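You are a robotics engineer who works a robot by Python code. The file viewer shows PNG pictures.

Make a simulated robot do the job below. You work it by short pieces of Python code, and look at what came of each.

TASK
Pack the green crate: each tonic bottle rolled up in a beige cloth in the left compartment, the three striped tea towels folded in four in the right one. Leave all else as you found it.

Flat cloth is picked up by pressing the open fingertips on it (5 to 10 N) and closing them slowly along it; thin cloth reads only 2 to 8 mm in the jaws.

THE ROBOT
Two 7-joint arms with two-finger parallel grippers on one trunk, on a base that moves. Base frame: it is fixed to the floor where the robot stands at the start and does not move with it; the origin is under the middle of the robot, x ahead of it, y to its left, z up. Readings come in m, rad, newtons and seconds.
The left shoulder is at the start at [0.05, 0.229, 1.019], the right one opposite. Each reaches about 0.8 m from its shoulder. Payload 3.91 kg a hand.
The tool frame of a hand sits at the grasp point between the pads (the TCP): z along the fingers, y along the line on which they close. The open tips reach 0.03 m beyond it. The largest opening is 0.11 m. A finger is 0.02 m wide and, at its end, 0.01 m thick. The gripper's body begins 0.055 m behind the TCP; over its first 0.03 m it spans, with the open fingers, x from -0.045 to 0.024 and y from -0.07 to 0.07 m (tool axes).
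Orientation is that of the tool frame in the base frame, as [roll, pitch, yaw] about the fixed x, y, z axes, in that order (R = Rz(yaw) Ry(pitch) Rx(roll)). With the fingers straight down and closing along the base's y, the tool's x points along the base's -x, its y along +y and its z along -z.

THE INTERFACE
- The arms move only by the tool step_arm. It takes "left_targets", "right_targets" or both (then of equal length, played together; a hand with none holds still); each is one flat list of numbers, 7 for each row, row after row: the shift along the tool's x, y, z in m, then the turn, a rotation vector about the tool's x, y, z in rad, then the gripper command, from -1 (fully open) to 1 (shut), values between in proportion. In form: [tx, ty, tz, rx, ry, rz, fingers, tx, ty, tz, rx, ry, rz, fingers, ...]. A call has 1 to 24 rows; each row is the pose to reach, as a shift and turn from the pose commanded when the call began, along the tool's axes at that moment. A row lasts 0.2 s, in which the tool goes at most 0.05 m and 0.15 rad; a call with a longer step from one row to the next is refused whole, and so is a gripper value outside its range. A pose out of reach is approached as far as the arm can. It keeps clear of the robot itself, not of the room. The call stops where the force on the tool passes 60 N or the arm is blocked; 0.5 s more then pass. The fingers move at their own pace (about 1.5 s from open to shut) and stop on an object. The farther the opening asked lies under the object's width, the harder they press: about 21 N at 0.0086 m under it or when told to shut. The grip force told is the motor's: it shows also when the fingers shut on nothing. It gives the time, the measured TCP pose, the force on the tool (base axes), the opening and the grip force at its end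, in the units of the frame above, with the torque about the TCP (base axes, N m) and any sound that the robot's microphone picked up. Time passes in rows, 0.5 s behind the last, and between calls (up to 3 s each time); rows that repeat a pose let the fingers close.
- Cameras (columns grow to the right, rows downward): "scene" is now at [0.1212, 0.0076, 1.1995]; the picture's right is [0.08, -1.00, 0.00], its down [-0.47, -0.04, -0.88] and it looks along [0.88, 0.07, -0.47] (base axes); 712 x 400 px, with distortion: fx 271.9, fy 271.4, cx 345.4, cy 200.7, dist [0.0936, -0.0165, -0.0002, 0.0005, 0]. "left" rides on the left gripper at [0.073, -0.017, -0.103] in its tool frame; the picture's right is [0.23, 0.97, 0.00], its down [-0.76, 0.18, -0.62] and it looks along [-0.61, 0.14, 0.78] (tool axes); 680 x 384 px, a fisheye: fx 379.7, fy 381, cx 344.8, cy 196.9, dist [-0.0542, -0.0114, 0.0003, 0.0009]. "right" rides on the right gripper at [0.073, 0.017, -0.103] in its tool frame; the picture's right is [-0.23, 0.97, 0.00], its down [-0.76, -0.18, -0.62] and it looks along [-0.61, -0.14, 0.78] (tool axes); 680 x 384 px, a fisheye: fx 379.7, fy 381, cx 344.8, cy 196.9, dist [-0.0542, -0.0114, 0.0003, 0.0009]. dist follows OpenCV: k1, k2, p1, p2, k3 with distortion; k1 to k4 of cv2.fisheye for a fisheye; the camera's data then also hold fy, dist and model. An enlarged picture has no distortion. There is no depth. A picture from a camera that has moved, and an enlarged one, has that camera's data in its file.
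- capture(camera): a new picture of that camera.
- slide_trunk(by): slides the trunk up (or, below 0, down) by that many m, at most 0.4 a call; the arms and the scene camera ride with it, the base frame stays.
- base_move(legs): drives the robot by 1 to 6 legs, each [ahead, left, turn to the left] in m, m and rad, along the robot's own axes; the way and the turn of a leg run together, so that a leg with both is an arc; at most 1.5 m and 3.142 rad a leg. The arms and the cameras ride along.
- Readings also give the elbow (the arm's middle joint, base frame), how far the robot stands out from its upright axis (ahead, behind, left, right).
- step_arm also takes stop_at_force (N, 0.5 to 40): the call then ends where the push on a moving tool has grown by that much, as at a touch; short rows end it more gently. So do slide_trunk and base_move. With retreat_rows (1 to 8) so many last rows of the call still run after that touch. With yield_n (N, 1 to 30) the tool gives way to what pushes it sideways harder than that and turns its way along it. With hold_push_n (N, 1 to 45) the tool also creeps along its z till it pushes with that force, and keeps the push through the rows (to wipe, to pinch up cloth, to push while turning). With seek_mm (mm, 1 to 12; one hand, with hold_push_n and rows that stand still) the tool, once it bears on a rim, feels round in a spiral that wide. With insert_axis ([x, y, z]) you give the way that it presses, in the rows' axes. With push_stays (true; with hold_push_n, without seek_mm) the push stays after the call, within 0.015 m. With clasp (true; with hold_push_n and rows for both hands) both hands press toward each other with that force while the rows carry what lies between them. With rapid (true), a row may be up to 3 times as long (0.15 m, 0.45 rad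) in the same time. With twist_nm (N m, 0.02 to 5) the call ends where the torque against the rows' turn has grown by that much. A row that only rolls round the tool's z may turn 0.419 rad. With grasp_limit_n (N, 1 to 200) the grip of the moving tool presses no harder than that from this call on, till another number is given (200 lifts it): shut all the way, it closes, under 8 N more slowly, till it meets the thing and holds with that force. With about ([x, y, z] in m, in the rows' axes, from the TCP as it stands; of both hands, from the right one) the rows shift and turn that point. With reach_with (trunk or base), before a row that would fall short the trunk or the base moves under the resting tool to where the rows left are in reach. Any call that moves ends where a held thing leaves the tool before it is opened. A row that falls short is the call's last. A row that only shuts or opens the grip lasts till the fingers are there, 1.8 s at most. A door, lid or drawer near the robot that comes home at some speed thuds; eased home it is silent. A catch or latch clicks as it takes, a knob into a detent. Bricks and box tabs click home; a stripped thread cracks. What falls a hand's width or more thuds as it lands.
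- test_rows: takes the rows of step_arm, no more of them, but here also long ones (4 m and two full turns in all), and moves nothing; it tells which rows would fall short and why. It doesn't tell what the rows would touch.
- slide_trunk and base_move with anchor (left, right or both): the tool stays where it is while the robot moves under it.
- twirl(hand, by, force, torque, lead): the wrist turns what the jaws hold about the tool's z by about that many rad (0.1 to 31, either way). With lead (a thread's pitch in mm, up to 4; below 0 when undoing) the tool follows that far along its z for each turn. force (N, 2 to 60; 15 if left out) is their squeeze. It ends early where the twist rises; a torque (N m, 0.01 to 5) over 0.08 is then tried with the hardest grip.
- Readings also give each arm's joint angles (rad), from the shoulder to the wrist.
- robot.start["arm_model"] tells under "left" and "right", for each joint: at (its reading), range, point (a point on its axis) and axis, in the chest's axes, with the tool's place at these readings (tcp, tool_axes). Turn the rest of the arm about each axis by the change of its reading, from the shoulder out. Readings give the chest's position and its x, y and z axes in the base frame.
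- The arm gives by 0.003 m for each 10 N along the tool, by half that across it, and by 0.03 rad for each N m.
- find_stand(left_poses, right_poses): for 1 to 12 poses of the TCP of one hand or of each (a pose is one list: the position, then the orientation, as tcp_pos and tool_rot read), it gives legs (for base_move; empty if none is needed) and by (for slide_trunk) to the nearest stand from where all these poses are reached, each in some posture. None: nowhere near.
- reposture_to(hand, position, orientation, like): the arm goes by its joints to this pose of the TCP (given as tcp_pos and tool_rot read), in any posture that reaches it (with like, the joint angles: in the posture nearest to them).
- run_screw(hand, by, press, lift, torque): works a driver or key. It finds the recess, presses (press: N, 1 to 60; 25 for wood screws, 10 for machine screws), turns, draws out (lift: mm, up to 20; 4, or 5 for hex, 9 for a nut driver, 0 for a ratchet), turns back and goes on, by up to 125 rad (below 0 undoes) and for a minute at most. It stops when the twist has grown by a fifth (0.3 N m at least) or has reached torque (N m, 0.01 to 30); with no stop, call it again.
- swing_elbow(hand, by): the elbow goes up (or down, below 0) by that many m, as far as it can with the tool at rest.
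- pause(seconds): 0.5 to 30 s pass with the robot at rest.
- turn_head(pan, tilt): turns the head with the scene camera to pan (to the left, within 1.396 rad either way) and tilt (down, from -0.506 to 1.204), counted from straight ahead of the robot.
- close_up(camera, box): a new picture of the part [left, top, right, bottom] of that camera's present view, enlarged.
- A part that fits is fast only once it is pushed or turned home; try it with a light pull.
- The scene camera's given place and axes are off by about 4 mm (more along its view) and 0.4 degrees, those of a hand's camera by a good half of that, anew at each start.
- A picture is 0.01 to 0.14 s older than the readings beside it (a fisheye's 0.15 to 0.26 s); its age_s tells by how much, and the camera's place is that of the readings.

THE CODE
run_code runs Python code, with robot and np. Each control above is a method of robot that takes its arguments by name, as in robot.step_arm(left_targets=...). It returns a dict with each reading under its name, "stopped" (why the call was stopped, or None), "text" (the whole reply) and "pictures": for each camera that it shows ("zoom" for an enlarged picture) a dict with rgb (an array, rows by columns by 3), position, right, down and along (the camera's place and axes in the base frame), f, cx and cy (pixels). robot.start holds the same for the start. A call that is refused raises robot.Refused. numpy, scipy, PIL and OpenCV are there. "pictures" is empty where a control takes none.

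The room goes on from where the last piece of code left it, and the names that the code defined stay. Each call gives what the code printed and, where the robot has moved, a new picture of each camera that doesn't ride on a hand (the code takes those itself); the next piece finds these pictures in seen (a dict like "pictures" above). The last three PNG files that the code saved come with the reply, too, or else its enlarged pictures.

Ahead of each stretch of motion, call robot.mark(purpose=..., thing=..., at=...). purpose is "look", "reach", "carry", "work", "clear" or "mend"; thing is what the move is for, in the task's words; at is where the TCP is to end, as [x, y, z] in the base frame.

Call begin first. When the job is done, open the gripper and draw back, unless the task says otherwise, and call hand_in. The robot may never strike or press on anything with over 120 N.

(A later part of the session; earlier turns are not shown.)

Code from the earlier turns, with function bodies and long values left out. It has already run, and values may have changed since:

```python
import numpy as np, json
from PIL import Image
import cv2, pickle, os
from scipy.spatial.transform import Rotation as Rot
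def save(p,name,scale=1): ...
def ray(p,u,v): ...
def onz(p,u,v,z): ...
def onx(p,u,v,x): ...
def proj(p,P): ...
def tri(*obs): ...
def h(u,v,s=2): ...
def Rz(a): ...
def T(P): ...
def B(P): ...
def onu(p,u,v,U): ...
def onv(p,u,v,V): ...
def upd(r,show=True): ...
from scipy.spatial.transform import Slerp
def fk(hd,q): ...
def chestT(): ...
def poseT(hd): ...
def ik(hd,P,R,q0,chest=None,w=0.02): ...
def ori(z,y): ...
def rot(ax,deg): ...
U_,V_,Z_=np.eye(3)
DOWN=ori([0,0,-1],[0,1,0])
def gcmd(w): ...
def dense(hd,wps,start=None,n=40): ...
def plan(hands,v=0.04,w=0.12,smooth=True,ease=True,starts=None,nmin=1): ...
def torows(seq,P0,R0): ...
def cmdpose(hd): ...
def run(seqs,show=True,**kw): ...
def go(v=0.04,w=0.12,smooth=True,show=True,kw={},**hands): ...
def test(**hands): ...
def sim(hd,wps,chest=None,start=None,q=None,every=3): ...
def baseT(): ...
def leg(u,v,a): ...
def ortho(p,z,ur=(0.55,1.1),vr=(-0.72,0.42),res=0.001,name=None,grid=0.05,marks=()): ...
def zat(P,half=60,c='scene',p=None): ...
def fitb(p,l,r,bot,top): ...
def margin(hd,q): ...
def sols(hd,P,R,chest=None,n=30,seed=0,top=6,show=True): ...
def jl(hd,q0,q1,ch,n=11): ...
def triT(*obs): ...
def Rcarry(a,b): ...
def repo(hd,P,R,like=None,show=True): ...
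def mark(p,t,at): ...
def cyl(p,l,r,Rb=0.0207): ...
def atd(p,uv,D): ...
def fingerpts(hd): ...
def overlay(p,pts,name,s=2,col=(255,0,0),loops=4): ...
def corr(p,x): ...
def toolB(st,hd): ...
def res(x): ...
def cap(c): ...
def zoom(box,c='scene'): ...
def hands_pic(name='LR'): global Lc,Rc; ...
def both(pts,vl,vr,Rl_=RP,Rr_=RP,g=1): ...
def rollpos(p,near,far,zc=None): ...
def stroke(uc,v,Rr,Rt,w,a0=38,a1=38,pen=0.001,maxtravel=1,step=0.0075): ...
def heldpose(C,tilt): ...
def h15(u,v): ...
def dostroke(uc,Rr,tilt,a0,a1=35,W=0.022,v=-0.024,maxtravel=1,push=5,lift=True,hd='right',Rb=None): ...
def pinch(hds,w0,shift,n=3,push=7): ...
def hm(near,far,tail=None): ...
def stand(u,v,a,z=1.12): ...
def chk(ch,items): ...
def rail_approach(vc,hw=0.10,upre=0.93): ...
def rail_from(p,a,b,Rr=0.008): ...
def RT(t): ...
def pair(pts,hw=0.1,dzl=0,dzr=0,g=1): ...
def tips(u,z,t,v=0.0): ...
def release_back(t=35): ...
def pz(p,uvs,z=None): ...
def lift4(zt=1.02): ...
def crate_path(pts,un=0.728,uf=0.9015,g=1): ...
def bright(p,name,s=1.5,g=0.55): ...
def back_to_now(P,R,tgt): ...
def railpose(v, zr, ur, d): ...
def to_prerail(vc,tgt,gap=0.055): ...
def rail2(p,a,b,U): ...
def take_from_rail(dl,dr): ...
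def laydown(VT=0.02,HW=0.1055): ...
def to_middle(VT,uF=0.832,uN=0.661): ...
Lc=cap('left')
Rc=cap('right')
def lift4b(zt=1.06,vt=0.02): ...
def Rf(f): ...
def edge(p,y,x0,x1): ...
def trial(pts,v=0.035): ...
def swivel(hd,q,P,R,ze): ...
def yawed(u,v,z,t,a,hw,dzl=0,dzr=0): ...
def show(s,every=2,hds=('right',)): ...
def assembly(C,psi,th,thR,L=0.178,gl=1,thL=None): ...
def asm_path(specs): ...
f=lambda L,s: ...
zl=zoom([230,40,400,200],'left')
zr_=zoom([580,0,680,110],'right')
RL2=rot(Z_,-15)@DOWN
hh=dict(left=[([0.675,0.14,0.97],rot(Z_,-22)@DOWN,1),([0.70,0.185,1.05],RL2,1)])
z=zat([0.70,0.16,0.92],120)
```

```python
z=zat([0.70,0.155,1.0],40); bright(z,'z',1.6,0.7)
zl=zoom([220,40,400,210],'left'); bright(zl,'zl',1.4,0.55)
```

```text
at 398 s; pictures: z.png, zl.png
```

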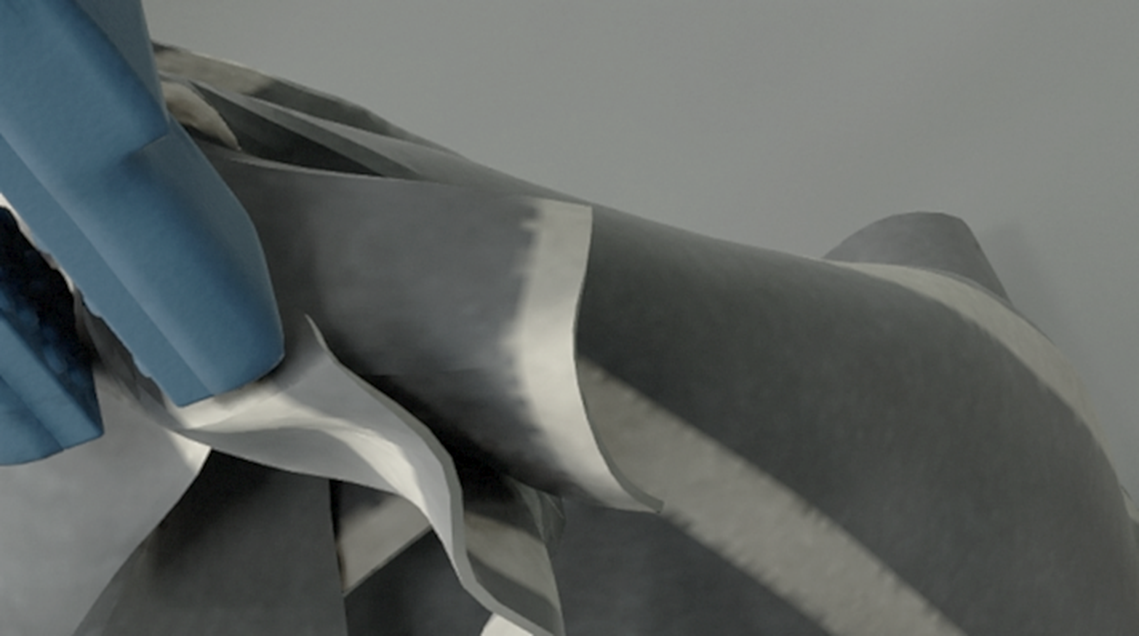

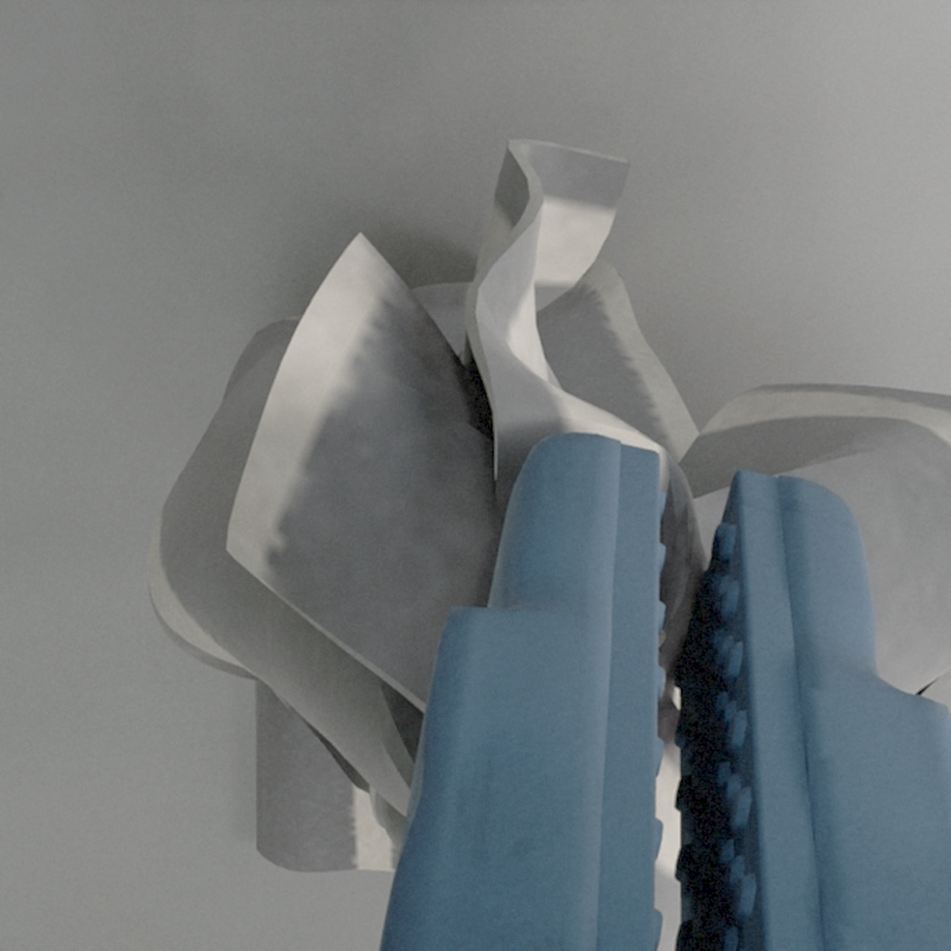

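```python
print('BR tip',triT((zl,361/1.4,233/1.4),(z,661/1.6,507/1.6)))
print('BR kink',triT((zl,227/1.4,549/1.4),(z,592/1.6,206/1.6)))
print('BL sliver',triT((zl,497/1.4,478/1.4),(z,305/1.6,314/1.6)))
P,R=poseT('left'); print(P+0.03*R[:,2])
```

```text
BR tip (array([0.6833, 0.1579, 0.9891]), [0.0004, 0.0004])
BR kink (array([0.7045, 0.1458, 1.0081]), [0.0001, 0.0001])
BL sliver (array([0.6898, 0.1727, 1.0253]), [0.0001, 0.0001])
[0.7006 0.1859 1.0198]
at 398 s; pictures: none, as the robot has not moved
```

```python
zt_=np.array([0.22,0.90,0.38]); zt_/=np.linalg.norm(zt_); n_=np.array([-0.727,-0.271,0.632]); y_=n_-zt_*(n_@zt_); y_/=np.linalg.norm(y_); x_=np.cross(y_,zt_)
if x_[2]>0: x_=-x_; y_=-y_
RTab=np.stack([x_,y_,zt_],1); print(RTab,np.linalg.det(RTab))
TipT=np.array([0.6995,0.165,1.0065]); g=gcmd(0.04)
P,R=poseT('right'); sl=Slerp([0,1],Rot.from_matrix([R,RTab])); Ppre=TipT-0.085*zt_
hh=dict(right=[([0.645,-0.06,0.945],sl(0.45).as_matrix(),g),(Ppre-0.03*zt_+[0,0,0.008],sl(0.9).as_matrix(),g),(Ppre,RTab,g)])
s=plan(hh); print(len(s['right'])); t=test(**s); show(s,3,('right',))
```

```text
[[-0.6795 -0.7     0.2197]
 [ 0.4201 -0.1257  0.8987]
 [-0.6015  0.703   0.3795]] 1.0
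19
TEST: every row is in reach
0 [ 0.635 -0.159  0.926] elb [ 0.336 -0.196  1.188] [ 1.7   0.26 -1.92  1.25  1.84 -1.26  0.74] 0.000
3 [ 0.637 -0.121  0.933] elb [ 0.297 -0.221  1.164] [ 1.61  0.41 -1.79  1.42  1.92 -1.07  0.59] 0.000
6 [ 0.642 -0.081  0.941] elb [ 0.271 -0.229  1.12 ] [ 1.45  0.5  -1.63  1.49  2.05 -0.93  0.34] 0.000
9 [ 0.649 -0.039  0.949] elb [ 0.261 -0.22   1.064] [ 1.23  0.5  -1.44  1.49  2.23 -0.88  0.01] 0.000
12 [0.659 0.006 0.96 ] elb [ 0.273 -0.188  1.004] [ 1.01  0.39 -1.25  1.41  2.41 -0.94 -0.34] 0.000
15 [0.672 0.052 0.969] elb [ 0.304 -0.136  0.959] [ 0.85  0.19 -1.11  1.23  2.55 -1.12 -0.66] 0.000
18 [0.681 0.089 0.974] elb [ 0.341 -0.082  0.943] [ 0.79 -0.02 -1.04  0.98  2.64 -1.35 -0.9 ] 0.000
at 398 s; pictures: scene
```

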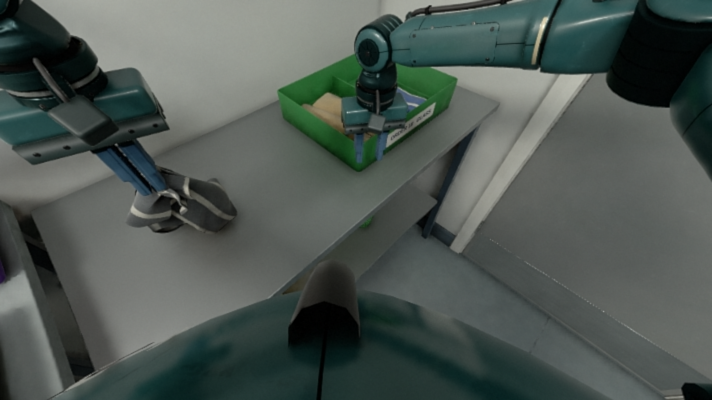

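```python
hh=dict(right=[([0.635,-0.05,0.985],sl(0.42).as_matrix(),g),(Ppre-0.025*zt_+[-0.008,0,0.022],sl(0.85).as_matrix(),g),(Ppre,RTab,g)])
s=plan(hh); t=test(**s)
def dbox(P,lo=np.array([0.675,-0.59,0.79]),hi=np.array([0.995,-0.18,0.886])): return np.linalg.norm(np.maximum(0,np.maximum(lo-P,P-hi)))
dm=[]
for P,R,g_ in s['right']:
    dm.append((round(min(dbox(P-k*R[:,2]) for k in(0.08,0.12,0.16,0.19,0.22)),3),round((P-0.19*R[:,2])[2],3),round((P+R@[0.073,0.017,-0.103])[2],3)))
print(dm)
if 'every row' in t['text'] and min(d[0] for d in dm[3:])>0.095:
    mark('mend','grey striped tea towel',TipT-0.03*zt_)
    r=run(s); hands_pic(); save(Rc,'R',2); z=zat([0.70,0.13,1.0],70); bright(z,'z',1.6,0.7)
```

```text
TEST: every row is in reach
[(np.float64(0.133), np.float64(1.12), np.float64(1.034)), (np.float64(0.147), np.float64(1.129), np.float64(1.044)), (np.float64(0.159), np.float64(1.135), np.float64(1.053)), (np.float64(0.169), np.float64(1.138), np.float64(1.058)), (np.float64(0.177), np.float64(1.137), np.float64(1.061)), (np.float64(0.183), np.float64(1.133), np.float64(1.06)), (np.float64(0.187), np.float64(1.124), np.float64(1.056)), (np.float64(0.188), np.float64(1.11), np.float64(1.048)), (np.float64(0.188), np.float64(1.094), np.float64(1.037)), (np.float64(0.188), np.float64(1.077), np.float64(1.026)), (np.float64(0.188), np.float64(1.058), np.float64(1.013)), (np.float64(0.184), np.float64(1.039), np.float64(1.001)), (np.float64(0.175), np.float64(1.019), np.float64(0.987)), (np.float64(0.16), np.float64(0.999), np.float64(0.974)), (np.float64(0.14), np.float64(0.979), np.float64(0.96)), (np.float64(0.119), np.float64(0.959), np.float64(0.946)), (np.float64(0.099), np.float64(0.937), np.float64(0.93)), (np.float64(0.085), np.float64(0.913), np.float64(0.911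)), (np.float64(0.083), np.float64(0.902), np.float64(0.903))]
at 398 s; pictures: scene
```

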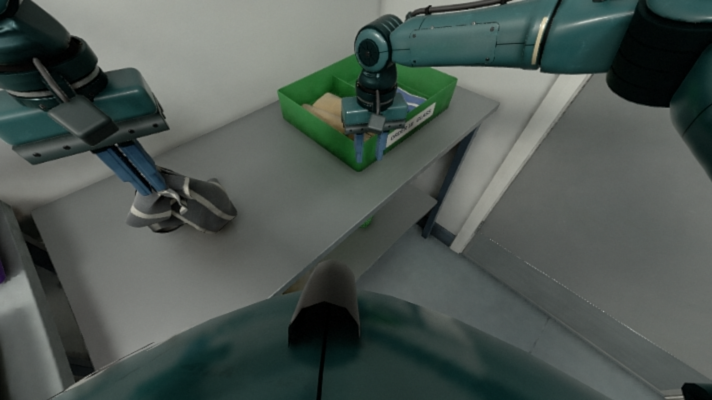

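```python
mark('mend','grey striped tea towel',TipT-0.03*zt_)
r=run(s); hands_pic(); bright(Rc,'R',2,0.7); z=zat([0.70,0.13,1.0],70); bright(z,'z',1.6,0.7)
```

```text
L tcpT [0.7005 0.1856 1.05  ] w 0.0046 g 5.1 F [-0.2, 0.3, -0.3] elbT [0.7842 0.4691 1.184 ] q [1.745, 1.108, -1.447, 2.224, 1.81, -1.742, 1.658]
R tcpT [0.6795 0.0884 0.9732] w 0.0411 g 0.0 F [-0.3, -0.7, 0.4] elbT [ 0.3387 -0.0636  0.929 ] q [0.714, -0.065, -0.883, 0.991, 2.47, -1.391, -0.824]
t 401.9 stopped: None
  | right joints allow a turn about the tool's z of: [4.014, -2.269] / stops so far: 1
at 402 s; pictures: scene, LR.png, R.png, z.png
```

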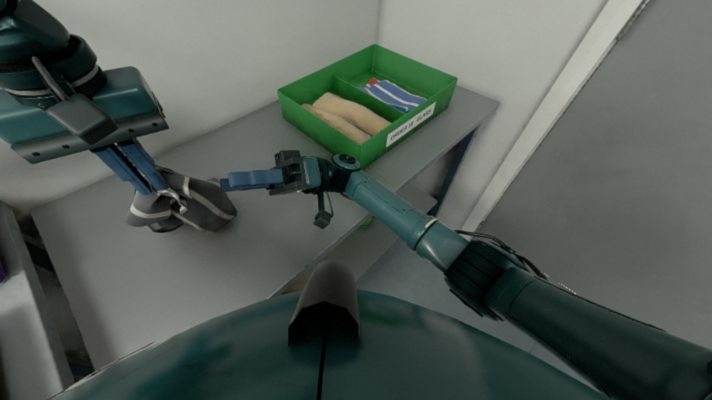

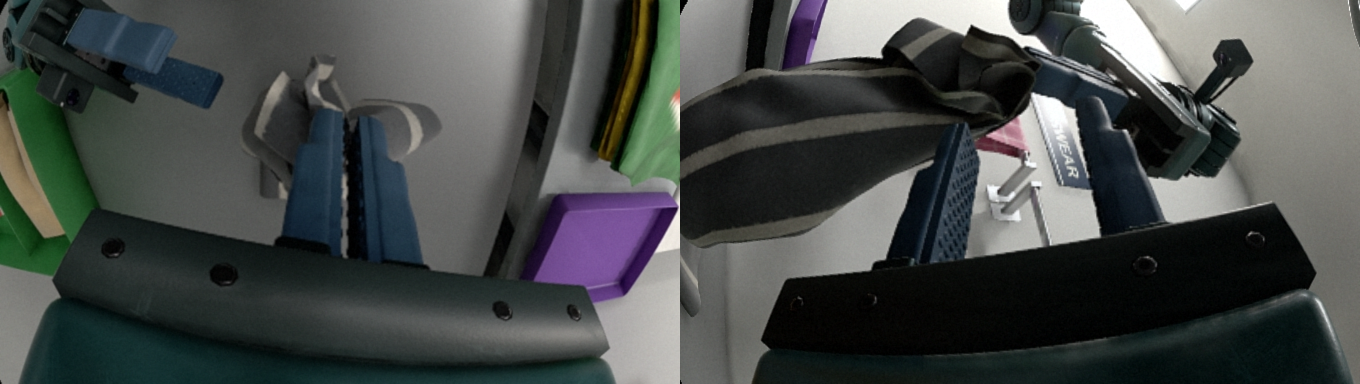

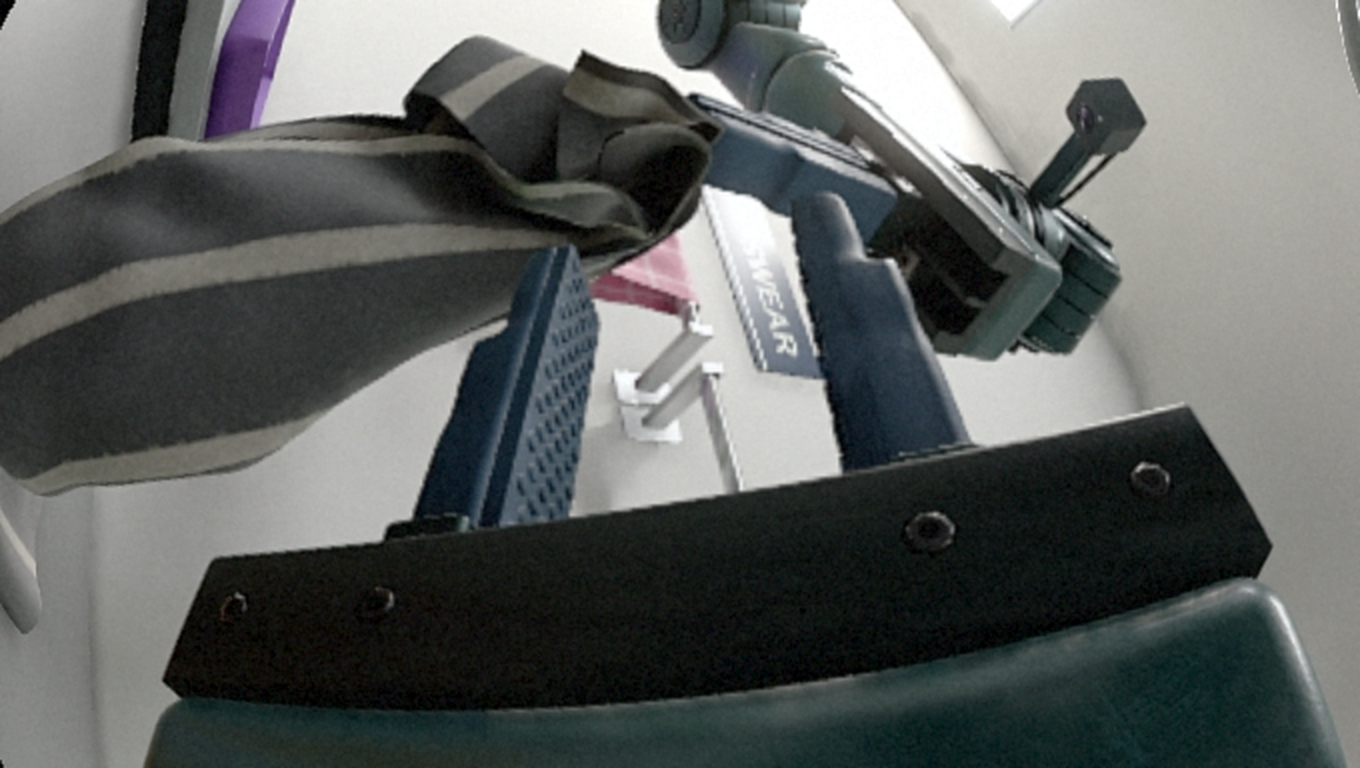

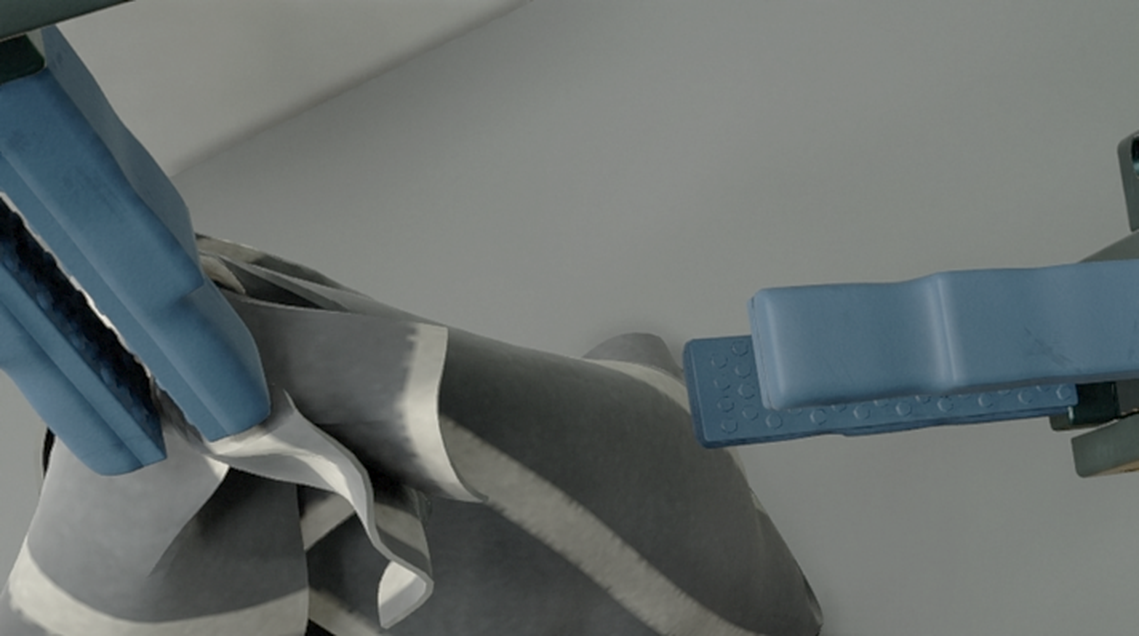

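```python
zr_=zoom([230,10,430,170],'right')
im=np.clip((zr_['rgb']/255.)**0.5*255,0,255).astype(np.uint8); im=cv2.resize(im,None,fx=1.4,fy=1.4,interpolation=cv2.INTER_CUBIC)
def dot(P,col,r=5):
    u,v=proj(zr_,B(P))[0]; cv2.circle(im,(int(u*1.4),int(v*1.4)),r,col,-1)
dot([0.6833,0.1579,0.9891],(255,0,0)); dot([0.7045,0.1458,1.0081],(255,128,0)); dot([0.6898,0.1727,1.0253],(255,0,255))
for sy in(-0.02,0,0.02):
    for sx in(-0.01,0.01):
        for sz in(0,-0.015): dot(TipT+sy*y_+sx*x_+sz*zt_,(0,255,0) if sz==0 else (0,160,255),3)
Image.fromarray(im).save('zr.png')
```

```text
at 402 s; pictures: zr.png
```

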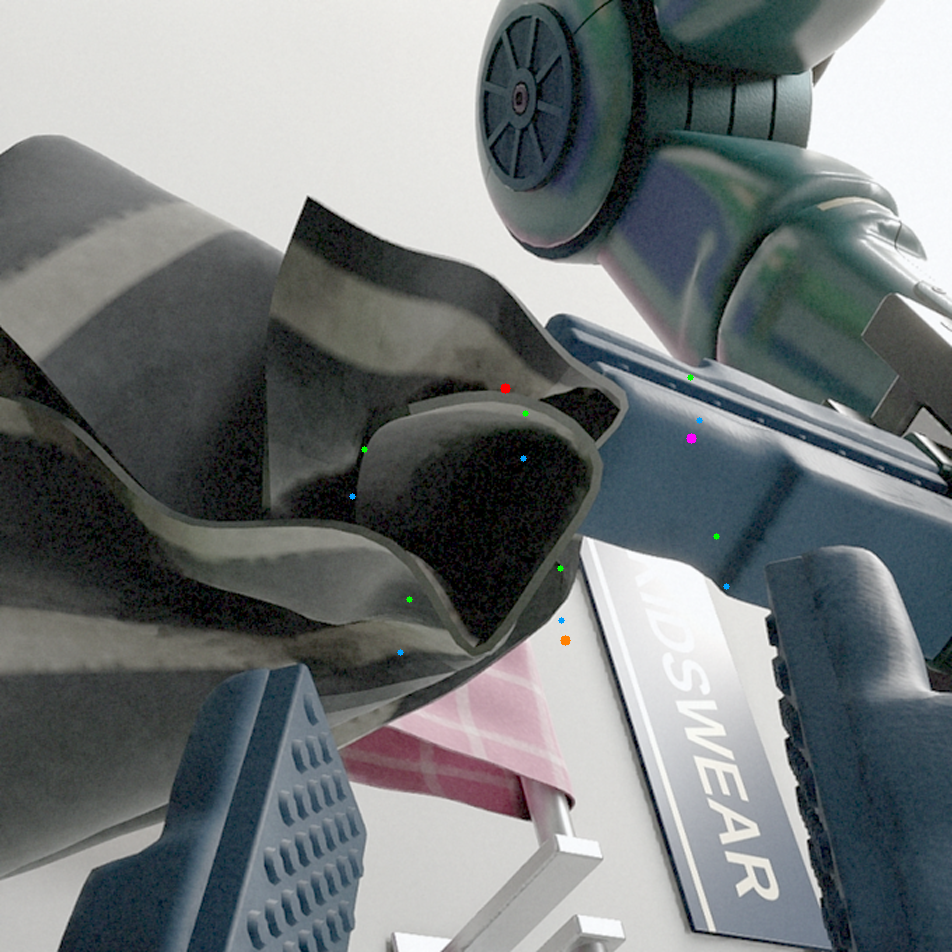

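```python
z=zat([0.70,0.155,1.0],40)
c1=triT((zr_,410/1.4,408/1.4),(z,661/1.6,507/1.6)); c2=triT((zr_,476/1.4,650/1.4),(z,592/1.6,206/1.6)); c3=triT((zr_,598/1.4,470/1.4),(z,578/1.6,345/1.6))
for n,c in(('corner',c1),('kink',c2),('front',c3)): print(n,c,'tool',(RTab.T@(c[0]-TipT)).round(4))
print('sliver',triT((zr_,626/1.4,408/1.4),(z,440/1.6,440/1.6)))
```

```text
corner (array([0.6906, 0.1585, 0.9815]), [0.0005, 0.0005]) tool [ 0.0184 -0.0105 -0.0173]
kink (array([0.7119, 0.1469, 1.0005]), [0.0011, 0.0011]) tool [-0.0124 -0.0106 -0.0158]
front (array([0.6891, 0.1568, 1.0058]), [0.001, 0.001]) tool [ 0.004   0.0078 -0.0099]
sliver (array([0.6856, 0.1696, 1.0099]), [0.0019, 0.0019])
at 402 s; pictures: 645_zoom.png
```

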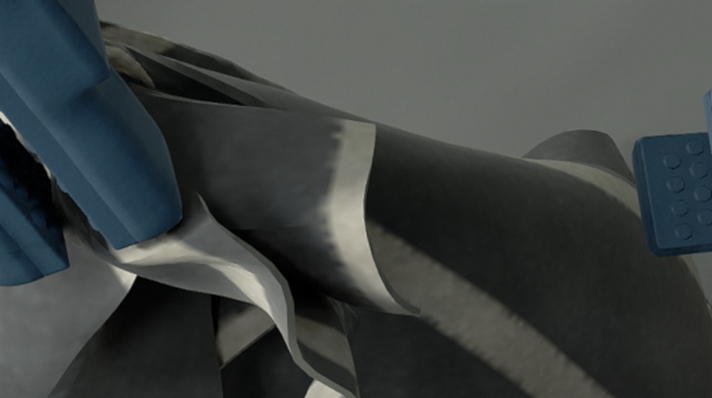

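```python
Tip2=TipT-0.003*x_-0.006*y_-0.0005*zt_
r=go(v=0.014,right=[(Tip2-0.03*zt_,RTab,gcmd(0.042))])
hands_pic(); zr_=zoom([230,40,450,220],'right'); bright(zr_,'zr',1.3,0.5); z=zat([0.70,0.155,1.0],40); bright(z,'z',1.4,0.7)
```

```text
L tcpT [0.7005 0.1856 1.0499] w 0.0046 g 5.8 F [-0.2, 0.3, -0.4] elbT [0.7842 0.4691 1.184 ] q [1.745, 1.108, -1.447, 2.224, 1.81, -1.742, 1.658]
R tcpT [0.6999 0.1383 0.9929] w 0.0411 g 0.1 F [-0.3, -0.7, 0.1] elbT [ 0.3581 -0.0387  0.9329] q [0.714, -0.164, -0.901, 0.997, 2.424, -1.299, -0.801]
t 403.3 stopped: None
  | right joints allow a turn about the tool's z of: [3.84, -2.269] / stops so far: 1
at 404 s; pictures: scene, LR.png, zr.png, z.png
```

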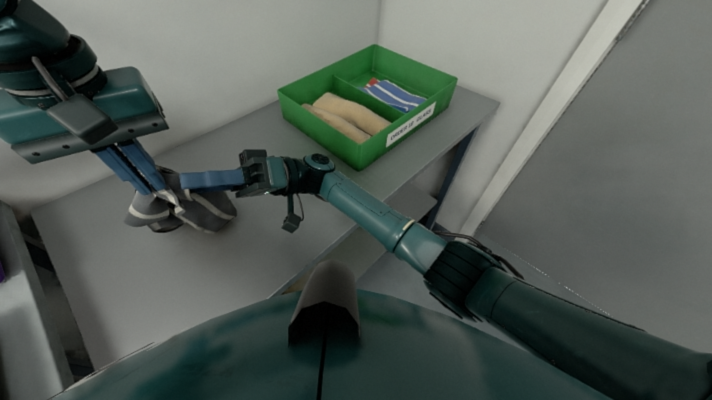

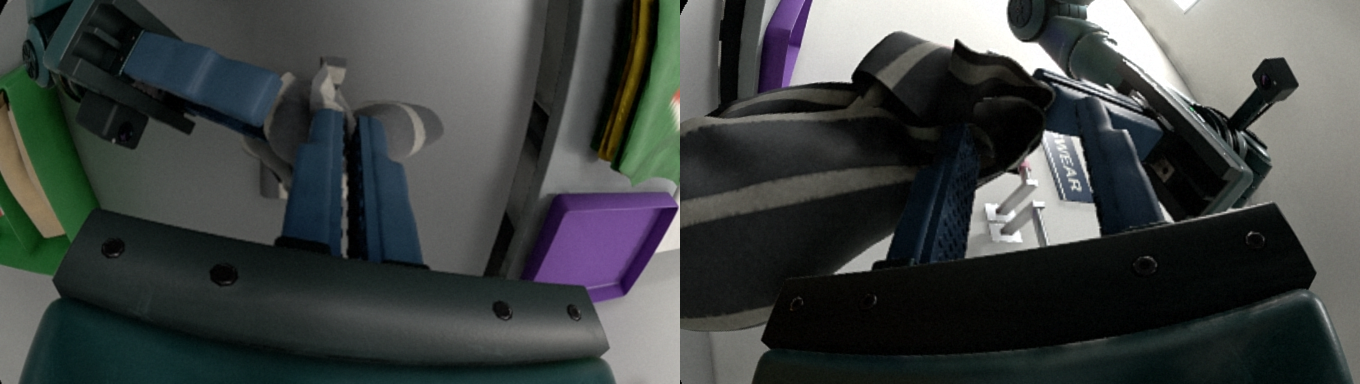

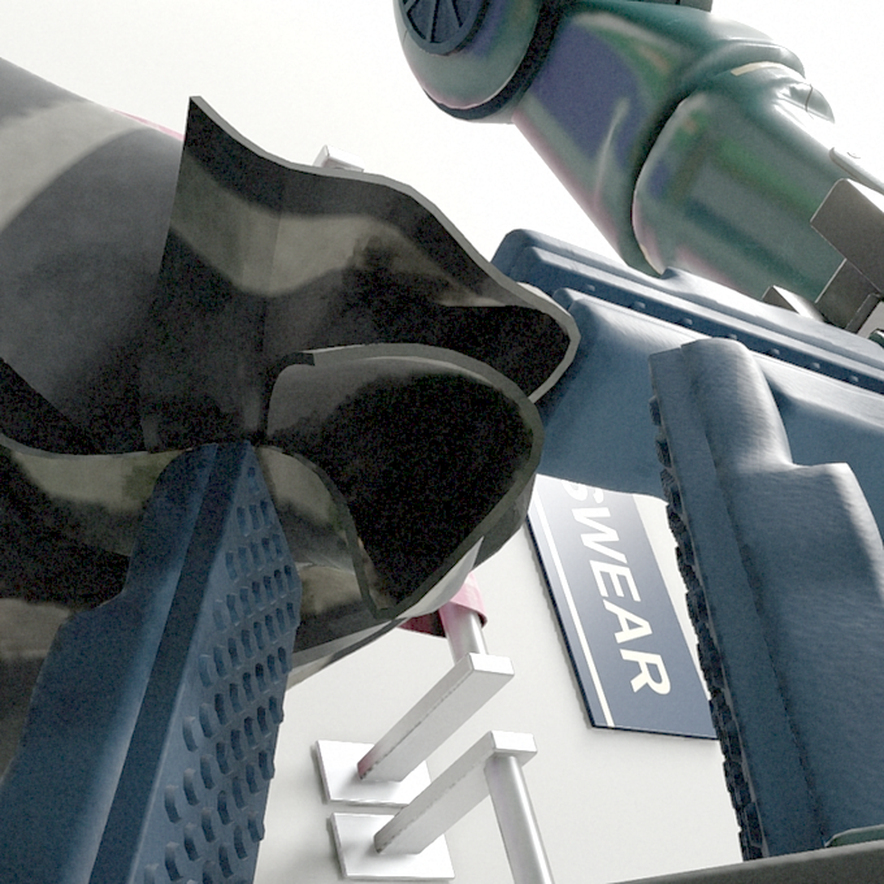

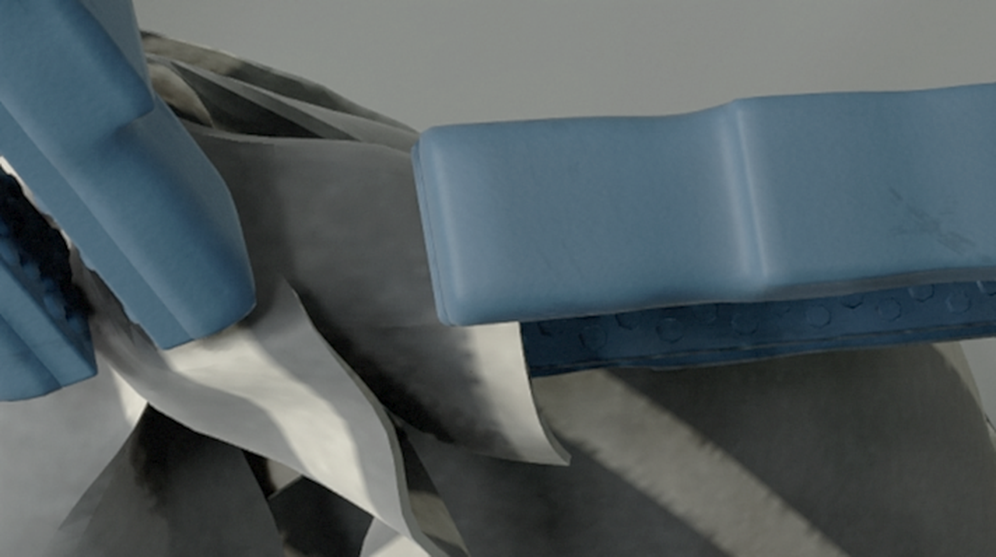

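```python
P,R=poseT('right'); Pn=P+0.004*zt_+0.002*y_
r=run({'right':[(Pn,RTab,gcmd(0.036)),(Pn,RTab,gcmd(0.02)),(Pn,RTab,1),(Pn,RTab,1)]})
hands_pic(); zr_=zoom([230,40,450,220],'right'); bright(zr_,'zr',1.3,0.5); z=zat([0.70,0.155,1.0],40); bright(z,'z',1.4,0.7)
```

```text
L tcpT [0.7005 0.1856 1.0499] w 0.0046 g 5.3 F [-0.3, 0.5, -0.3] elbT [0.7842 0.4691 1.184 ] q [1.745, 1.108, -1.447, 2.224, 1.81, -1.742, 1.658]
R tcpT [0.6988 0.1406 0.9958] w 0.0033 g 5.9 F [-0.3, -0.7, 0.3] elbT [ 0.3571 -0.0387  0.932 ] q [0.71, -0.162, -0.902, 1.018, 2.419, -1.285, -0.791]
t 409.6 stopped: None
  | right joints allow a turn about the tool's z of: [3.84, -2.269] / stops so far: 1
at 410 s; pictures: scene, LR.png, zr.png, z.png
```

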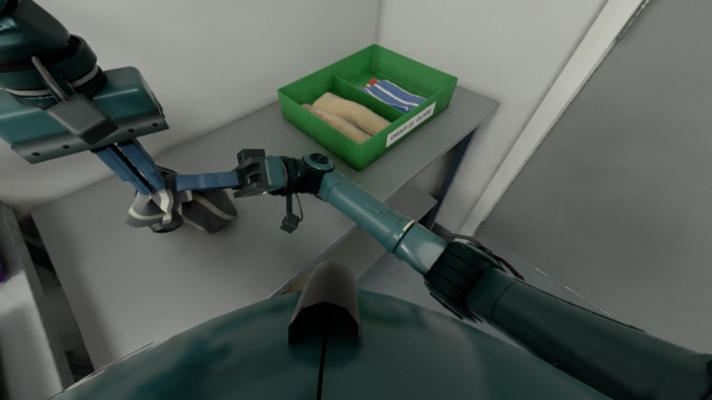

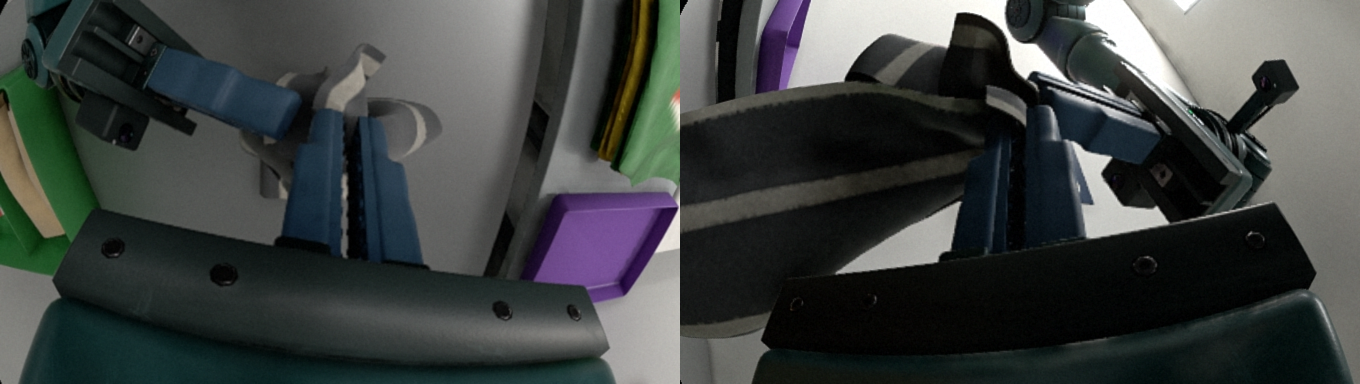

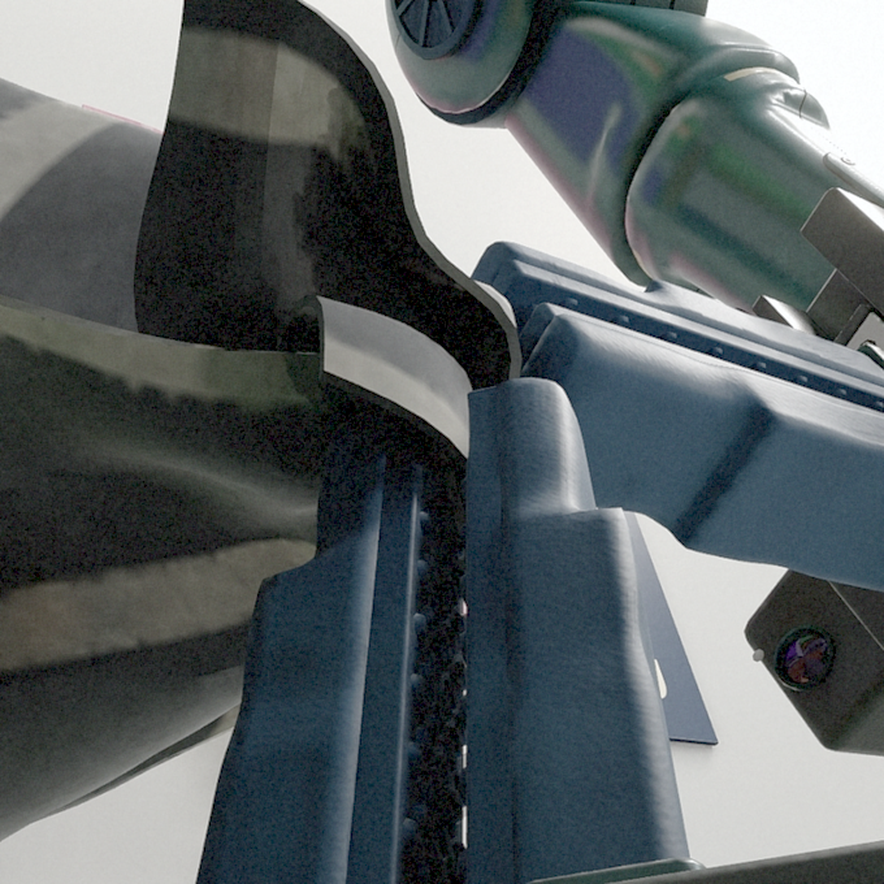

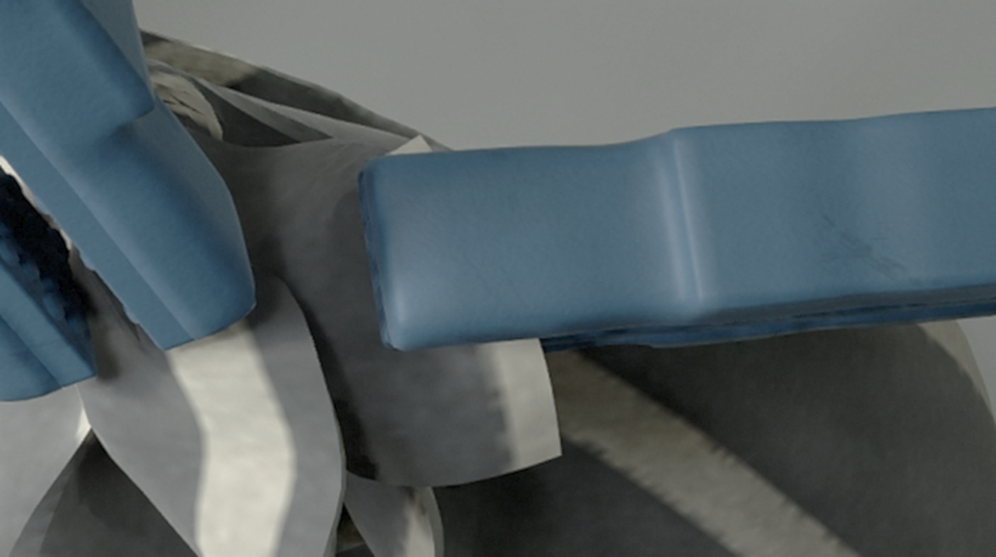

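```python
P,R=poseT('right'); d=np.array([0.0,-0.65,-0.76])
r=run({'right':[(P+d*k,RTab,1) for k in np.arange(1,11)*0.005]},stop_at_force=12)
hands_pic(); z=zat([0.70,0.15,0.99],60); bright(z,'z',1.4,0.7)
```

```text
L tcpT [0.7006 0.1856 1.0499] w 0.0044 g 4.9 F [-0.2, 0.3, -0.3] elbT [0.7842 0.4691 1.184 ] q [1.745, 1.108, -1.447, 2.224, 1.81, -1.742, 1.658]
R tcpT [0.6993 0.1085 0.9578] w 0.0031 g 5.5 F [-0.4, -0.3, 0.4] elbT [ 0.3608 -0.0403  0.9359] q [0.726, -0.169, -0.866, 0.831, 2.426, -1.428, -0.885]
t 412.0 stopped: None
  | right joints allow a turn about the tool's z of: [4.014, -2.094] / stops so far: 1
at 412 s; pictures: scene, LR.png, z.png
```

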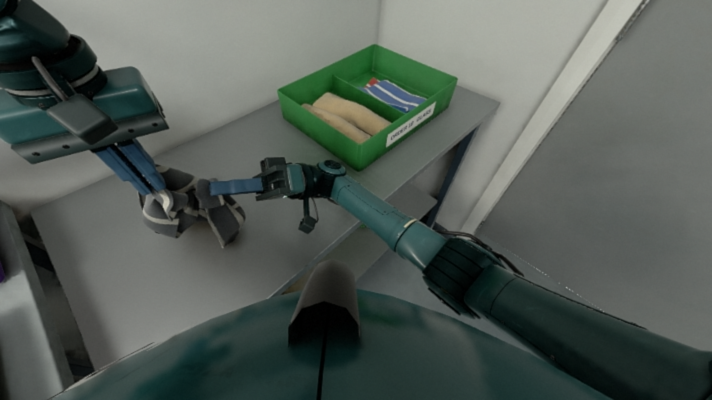

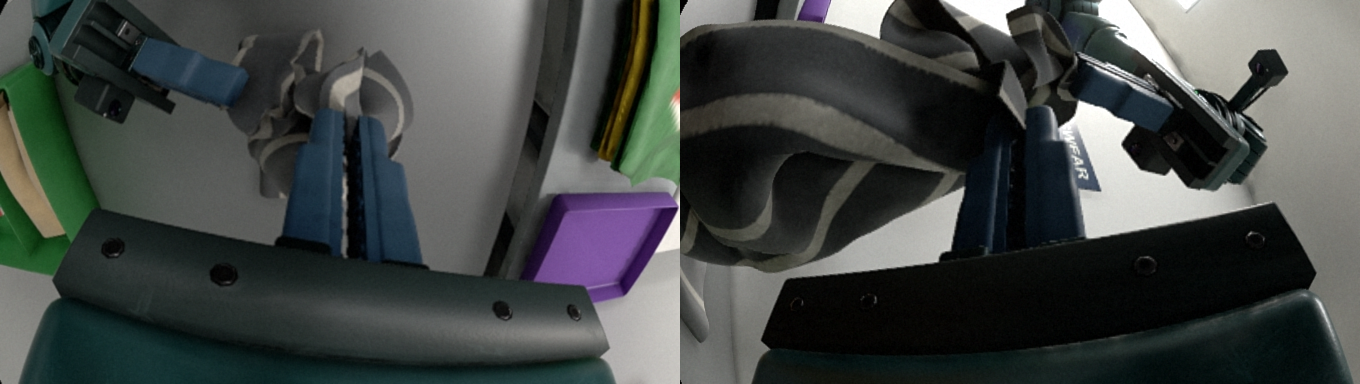

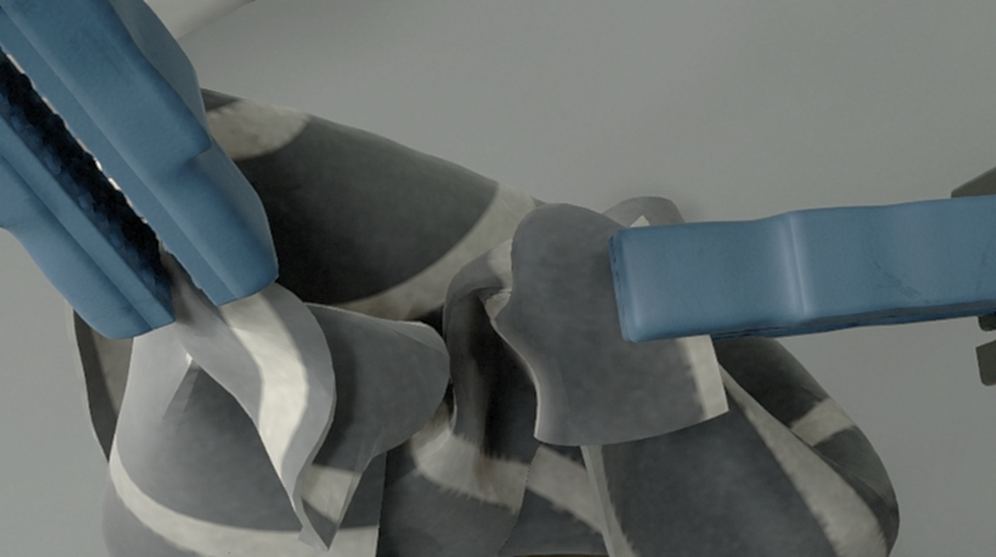

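```python
def frame(zv,xv):
    zv=np.array(zv,float); zv/=np.linalg.norm(zv); xv=np.array(xv,float); xv-=zv*(xv@zv); xv/=np.linalg.norm(xv); return np.stack([xv,np.cross(zv,xv),zv],1)
def tipw(T_,R,g=1): return (np.array(T_,float)-0.03*R[:,2],R,g)
RR1=frame([0.35,0.92,0.15],[-0.45,0.2,-0.85]); RR2=frame([0.5,0.86,-0.05],[-0.15,0,-1])
RL1=rot(V_,-12)@rot(Z_,0)@DOWN; RL2=rot(V_,-38)@rot(Z_,15)@DOWN
hh=dict(left=[tipw([0.735,0.18,1.08],RL1),tipw([0.78,0.15,1.225],RL2)],right=[tipw([0.735,0.03,1.06],RR1),tipw([0.78,-0.045,1.225],RR2)])
s=plan(hh,v=0.035); print(len(s['left'])); t=test(**s); show(s,3,('left','right'))
print([round(np.linalg.norm((a[0]+0.03*a[1][:,2])-(b[0]+0.03*b[1][:,2])),3) for a,b in zip(s['left'],s['right'])])
if 'every row' in t['text']:
    mark('mend','grey striped tea towel',s['left'][-1][0])
    r=run(s); hands_pic(); z=zat([0.78,0.05,0.95],170); bright(z,'z',1.5,0.8)
```

```text
11
TEST: every row is in reach
0 [0.704 0.186 1.055] elb [0.784 0.469 1.186] [ 1.76  1.11 -1.44  2.22  1.8  -1.76  1.69] 0.000
3 [0.724 0.182 1.095] elb [0.784 0.458 1.205] [ 1.86  1.06 -1.43  2.18  1.76 -1.86  1.86] 0.000
6 [0.743 0.172 1.156] elb [0.779 0.44  1.242] [ 2.04  0.97 -1.45  2.13  1.68 -1.98  1.99] 0.000
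9 [0.759 0.153 1.236] elb [0.749 0.427 1.314] [ 2.37  0.82 -1.69  1.98  1.63 -1.98  2.02] 0.000
0 [0.702 0.093 0.968] elb [ 0.361 -0.052  0.941] [ 0.76 -0.14 -0.85  0.86  2.42 -1.42 -0.89] 0.000
3 [0.719 0.018 1.034] elb [ 0.363 -0.104  0.981] [ 0.93 -0.03 -0.8   0.94  2.35 -1.36 -0.9 ] 0.000
6 [ 0.74  -0.034  1.119] elb [ 0.378 -0.136  1.043] [ 1.16  0.01 -0.76  0.89  2.29 -1.34 -0.94] 0.000
9 [ 0.762 -0.068  1.212] elb [ 0.399 -0.141  1.124] [ 1.43 -0.03 -0.73  0.69  2.24 -1.37 -1.03] 0.000
[np.float64(0.08), np.float64(0.099), np.float64(0.119), np.float64(0.138), np.float64(0.154), np.float64(0.168), np.float64(0.179), np.float64(0.187), np.float64(0.192), np.float64(0.195), np.float64(0.195)]
L tcpT [0.7614 0.1502 1.249 ] w 0.0042 g 4.3 F [0.0, -0.2, -0.9] elbT [0.7249 0.4347 1.3471] q [2.555, 0.773, -1.894, 1.957, 1.686, -1.869, 2.016]
R tcpT [ 0.764  -0.0703  1.2276] w 0.0031 g 5.7 F [-0.5, -0.4, 0.0] elbT [ 0.4009 -0.1404  1.139 ] q [1.471, -0.033, -0.74, 0.66, 2.231, -1.368, -1.037]
t 415.0 stopped: None
  | left joints allow a turn about the tool's z of: [4.887, -1.047] / right joints allow a turn about the tool's z of: [4.189, -1.92] / stops so far: 1
at 418 s; pictures: scene, LR.png, z.png
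```

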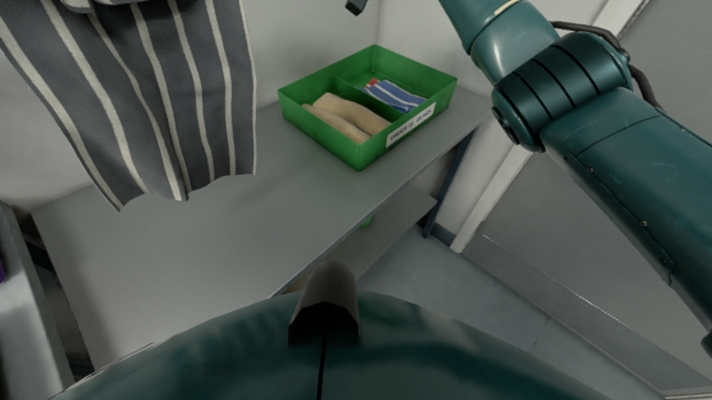

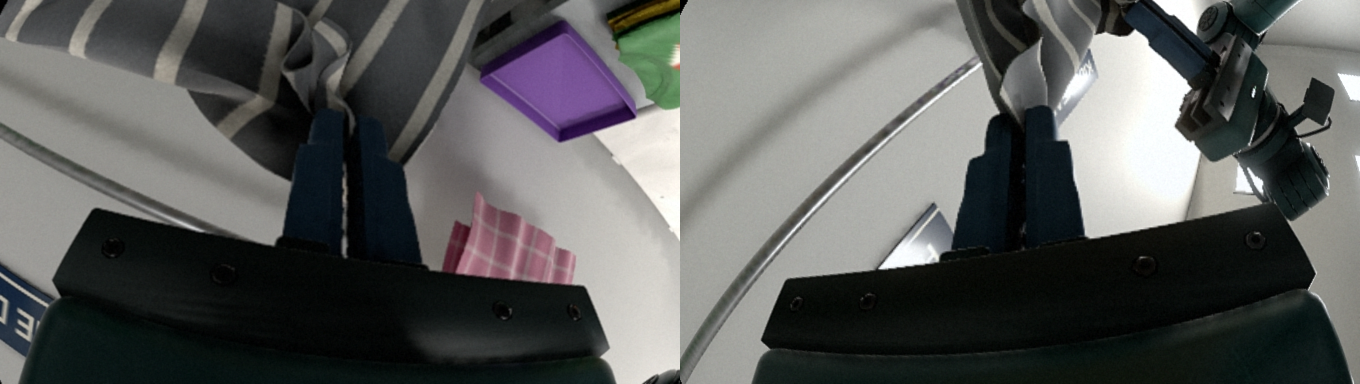

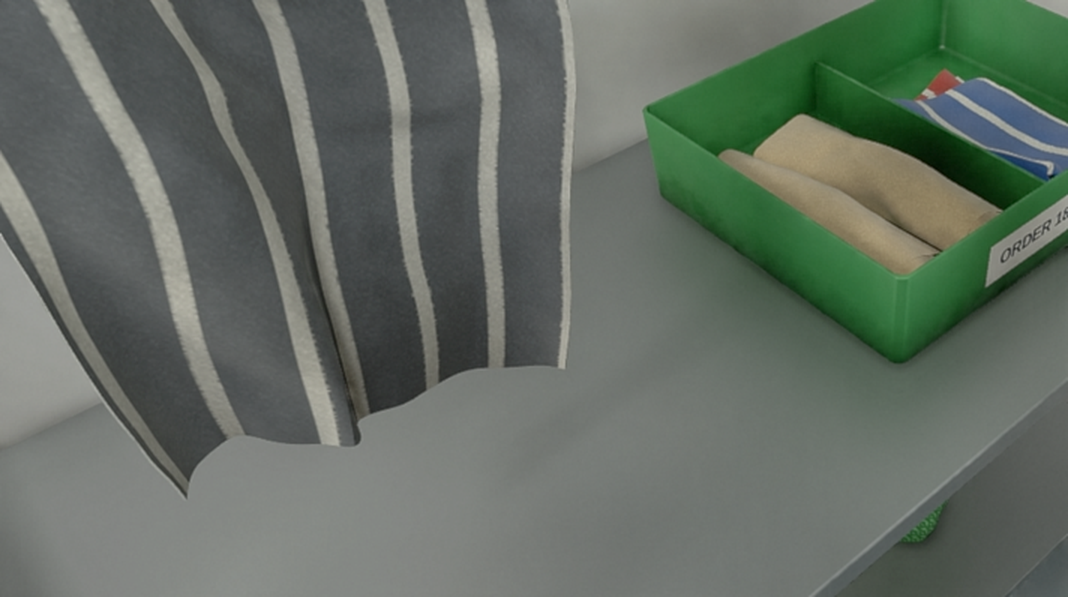

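```python
bright(Lc,'L',2,0.65); bright(Rc,'R',2,0.6)
p=cap('scene'); bright(p,'s',2,0.8)
```

```text
at 418 s; pictures: L.png, R.png, s.png
```

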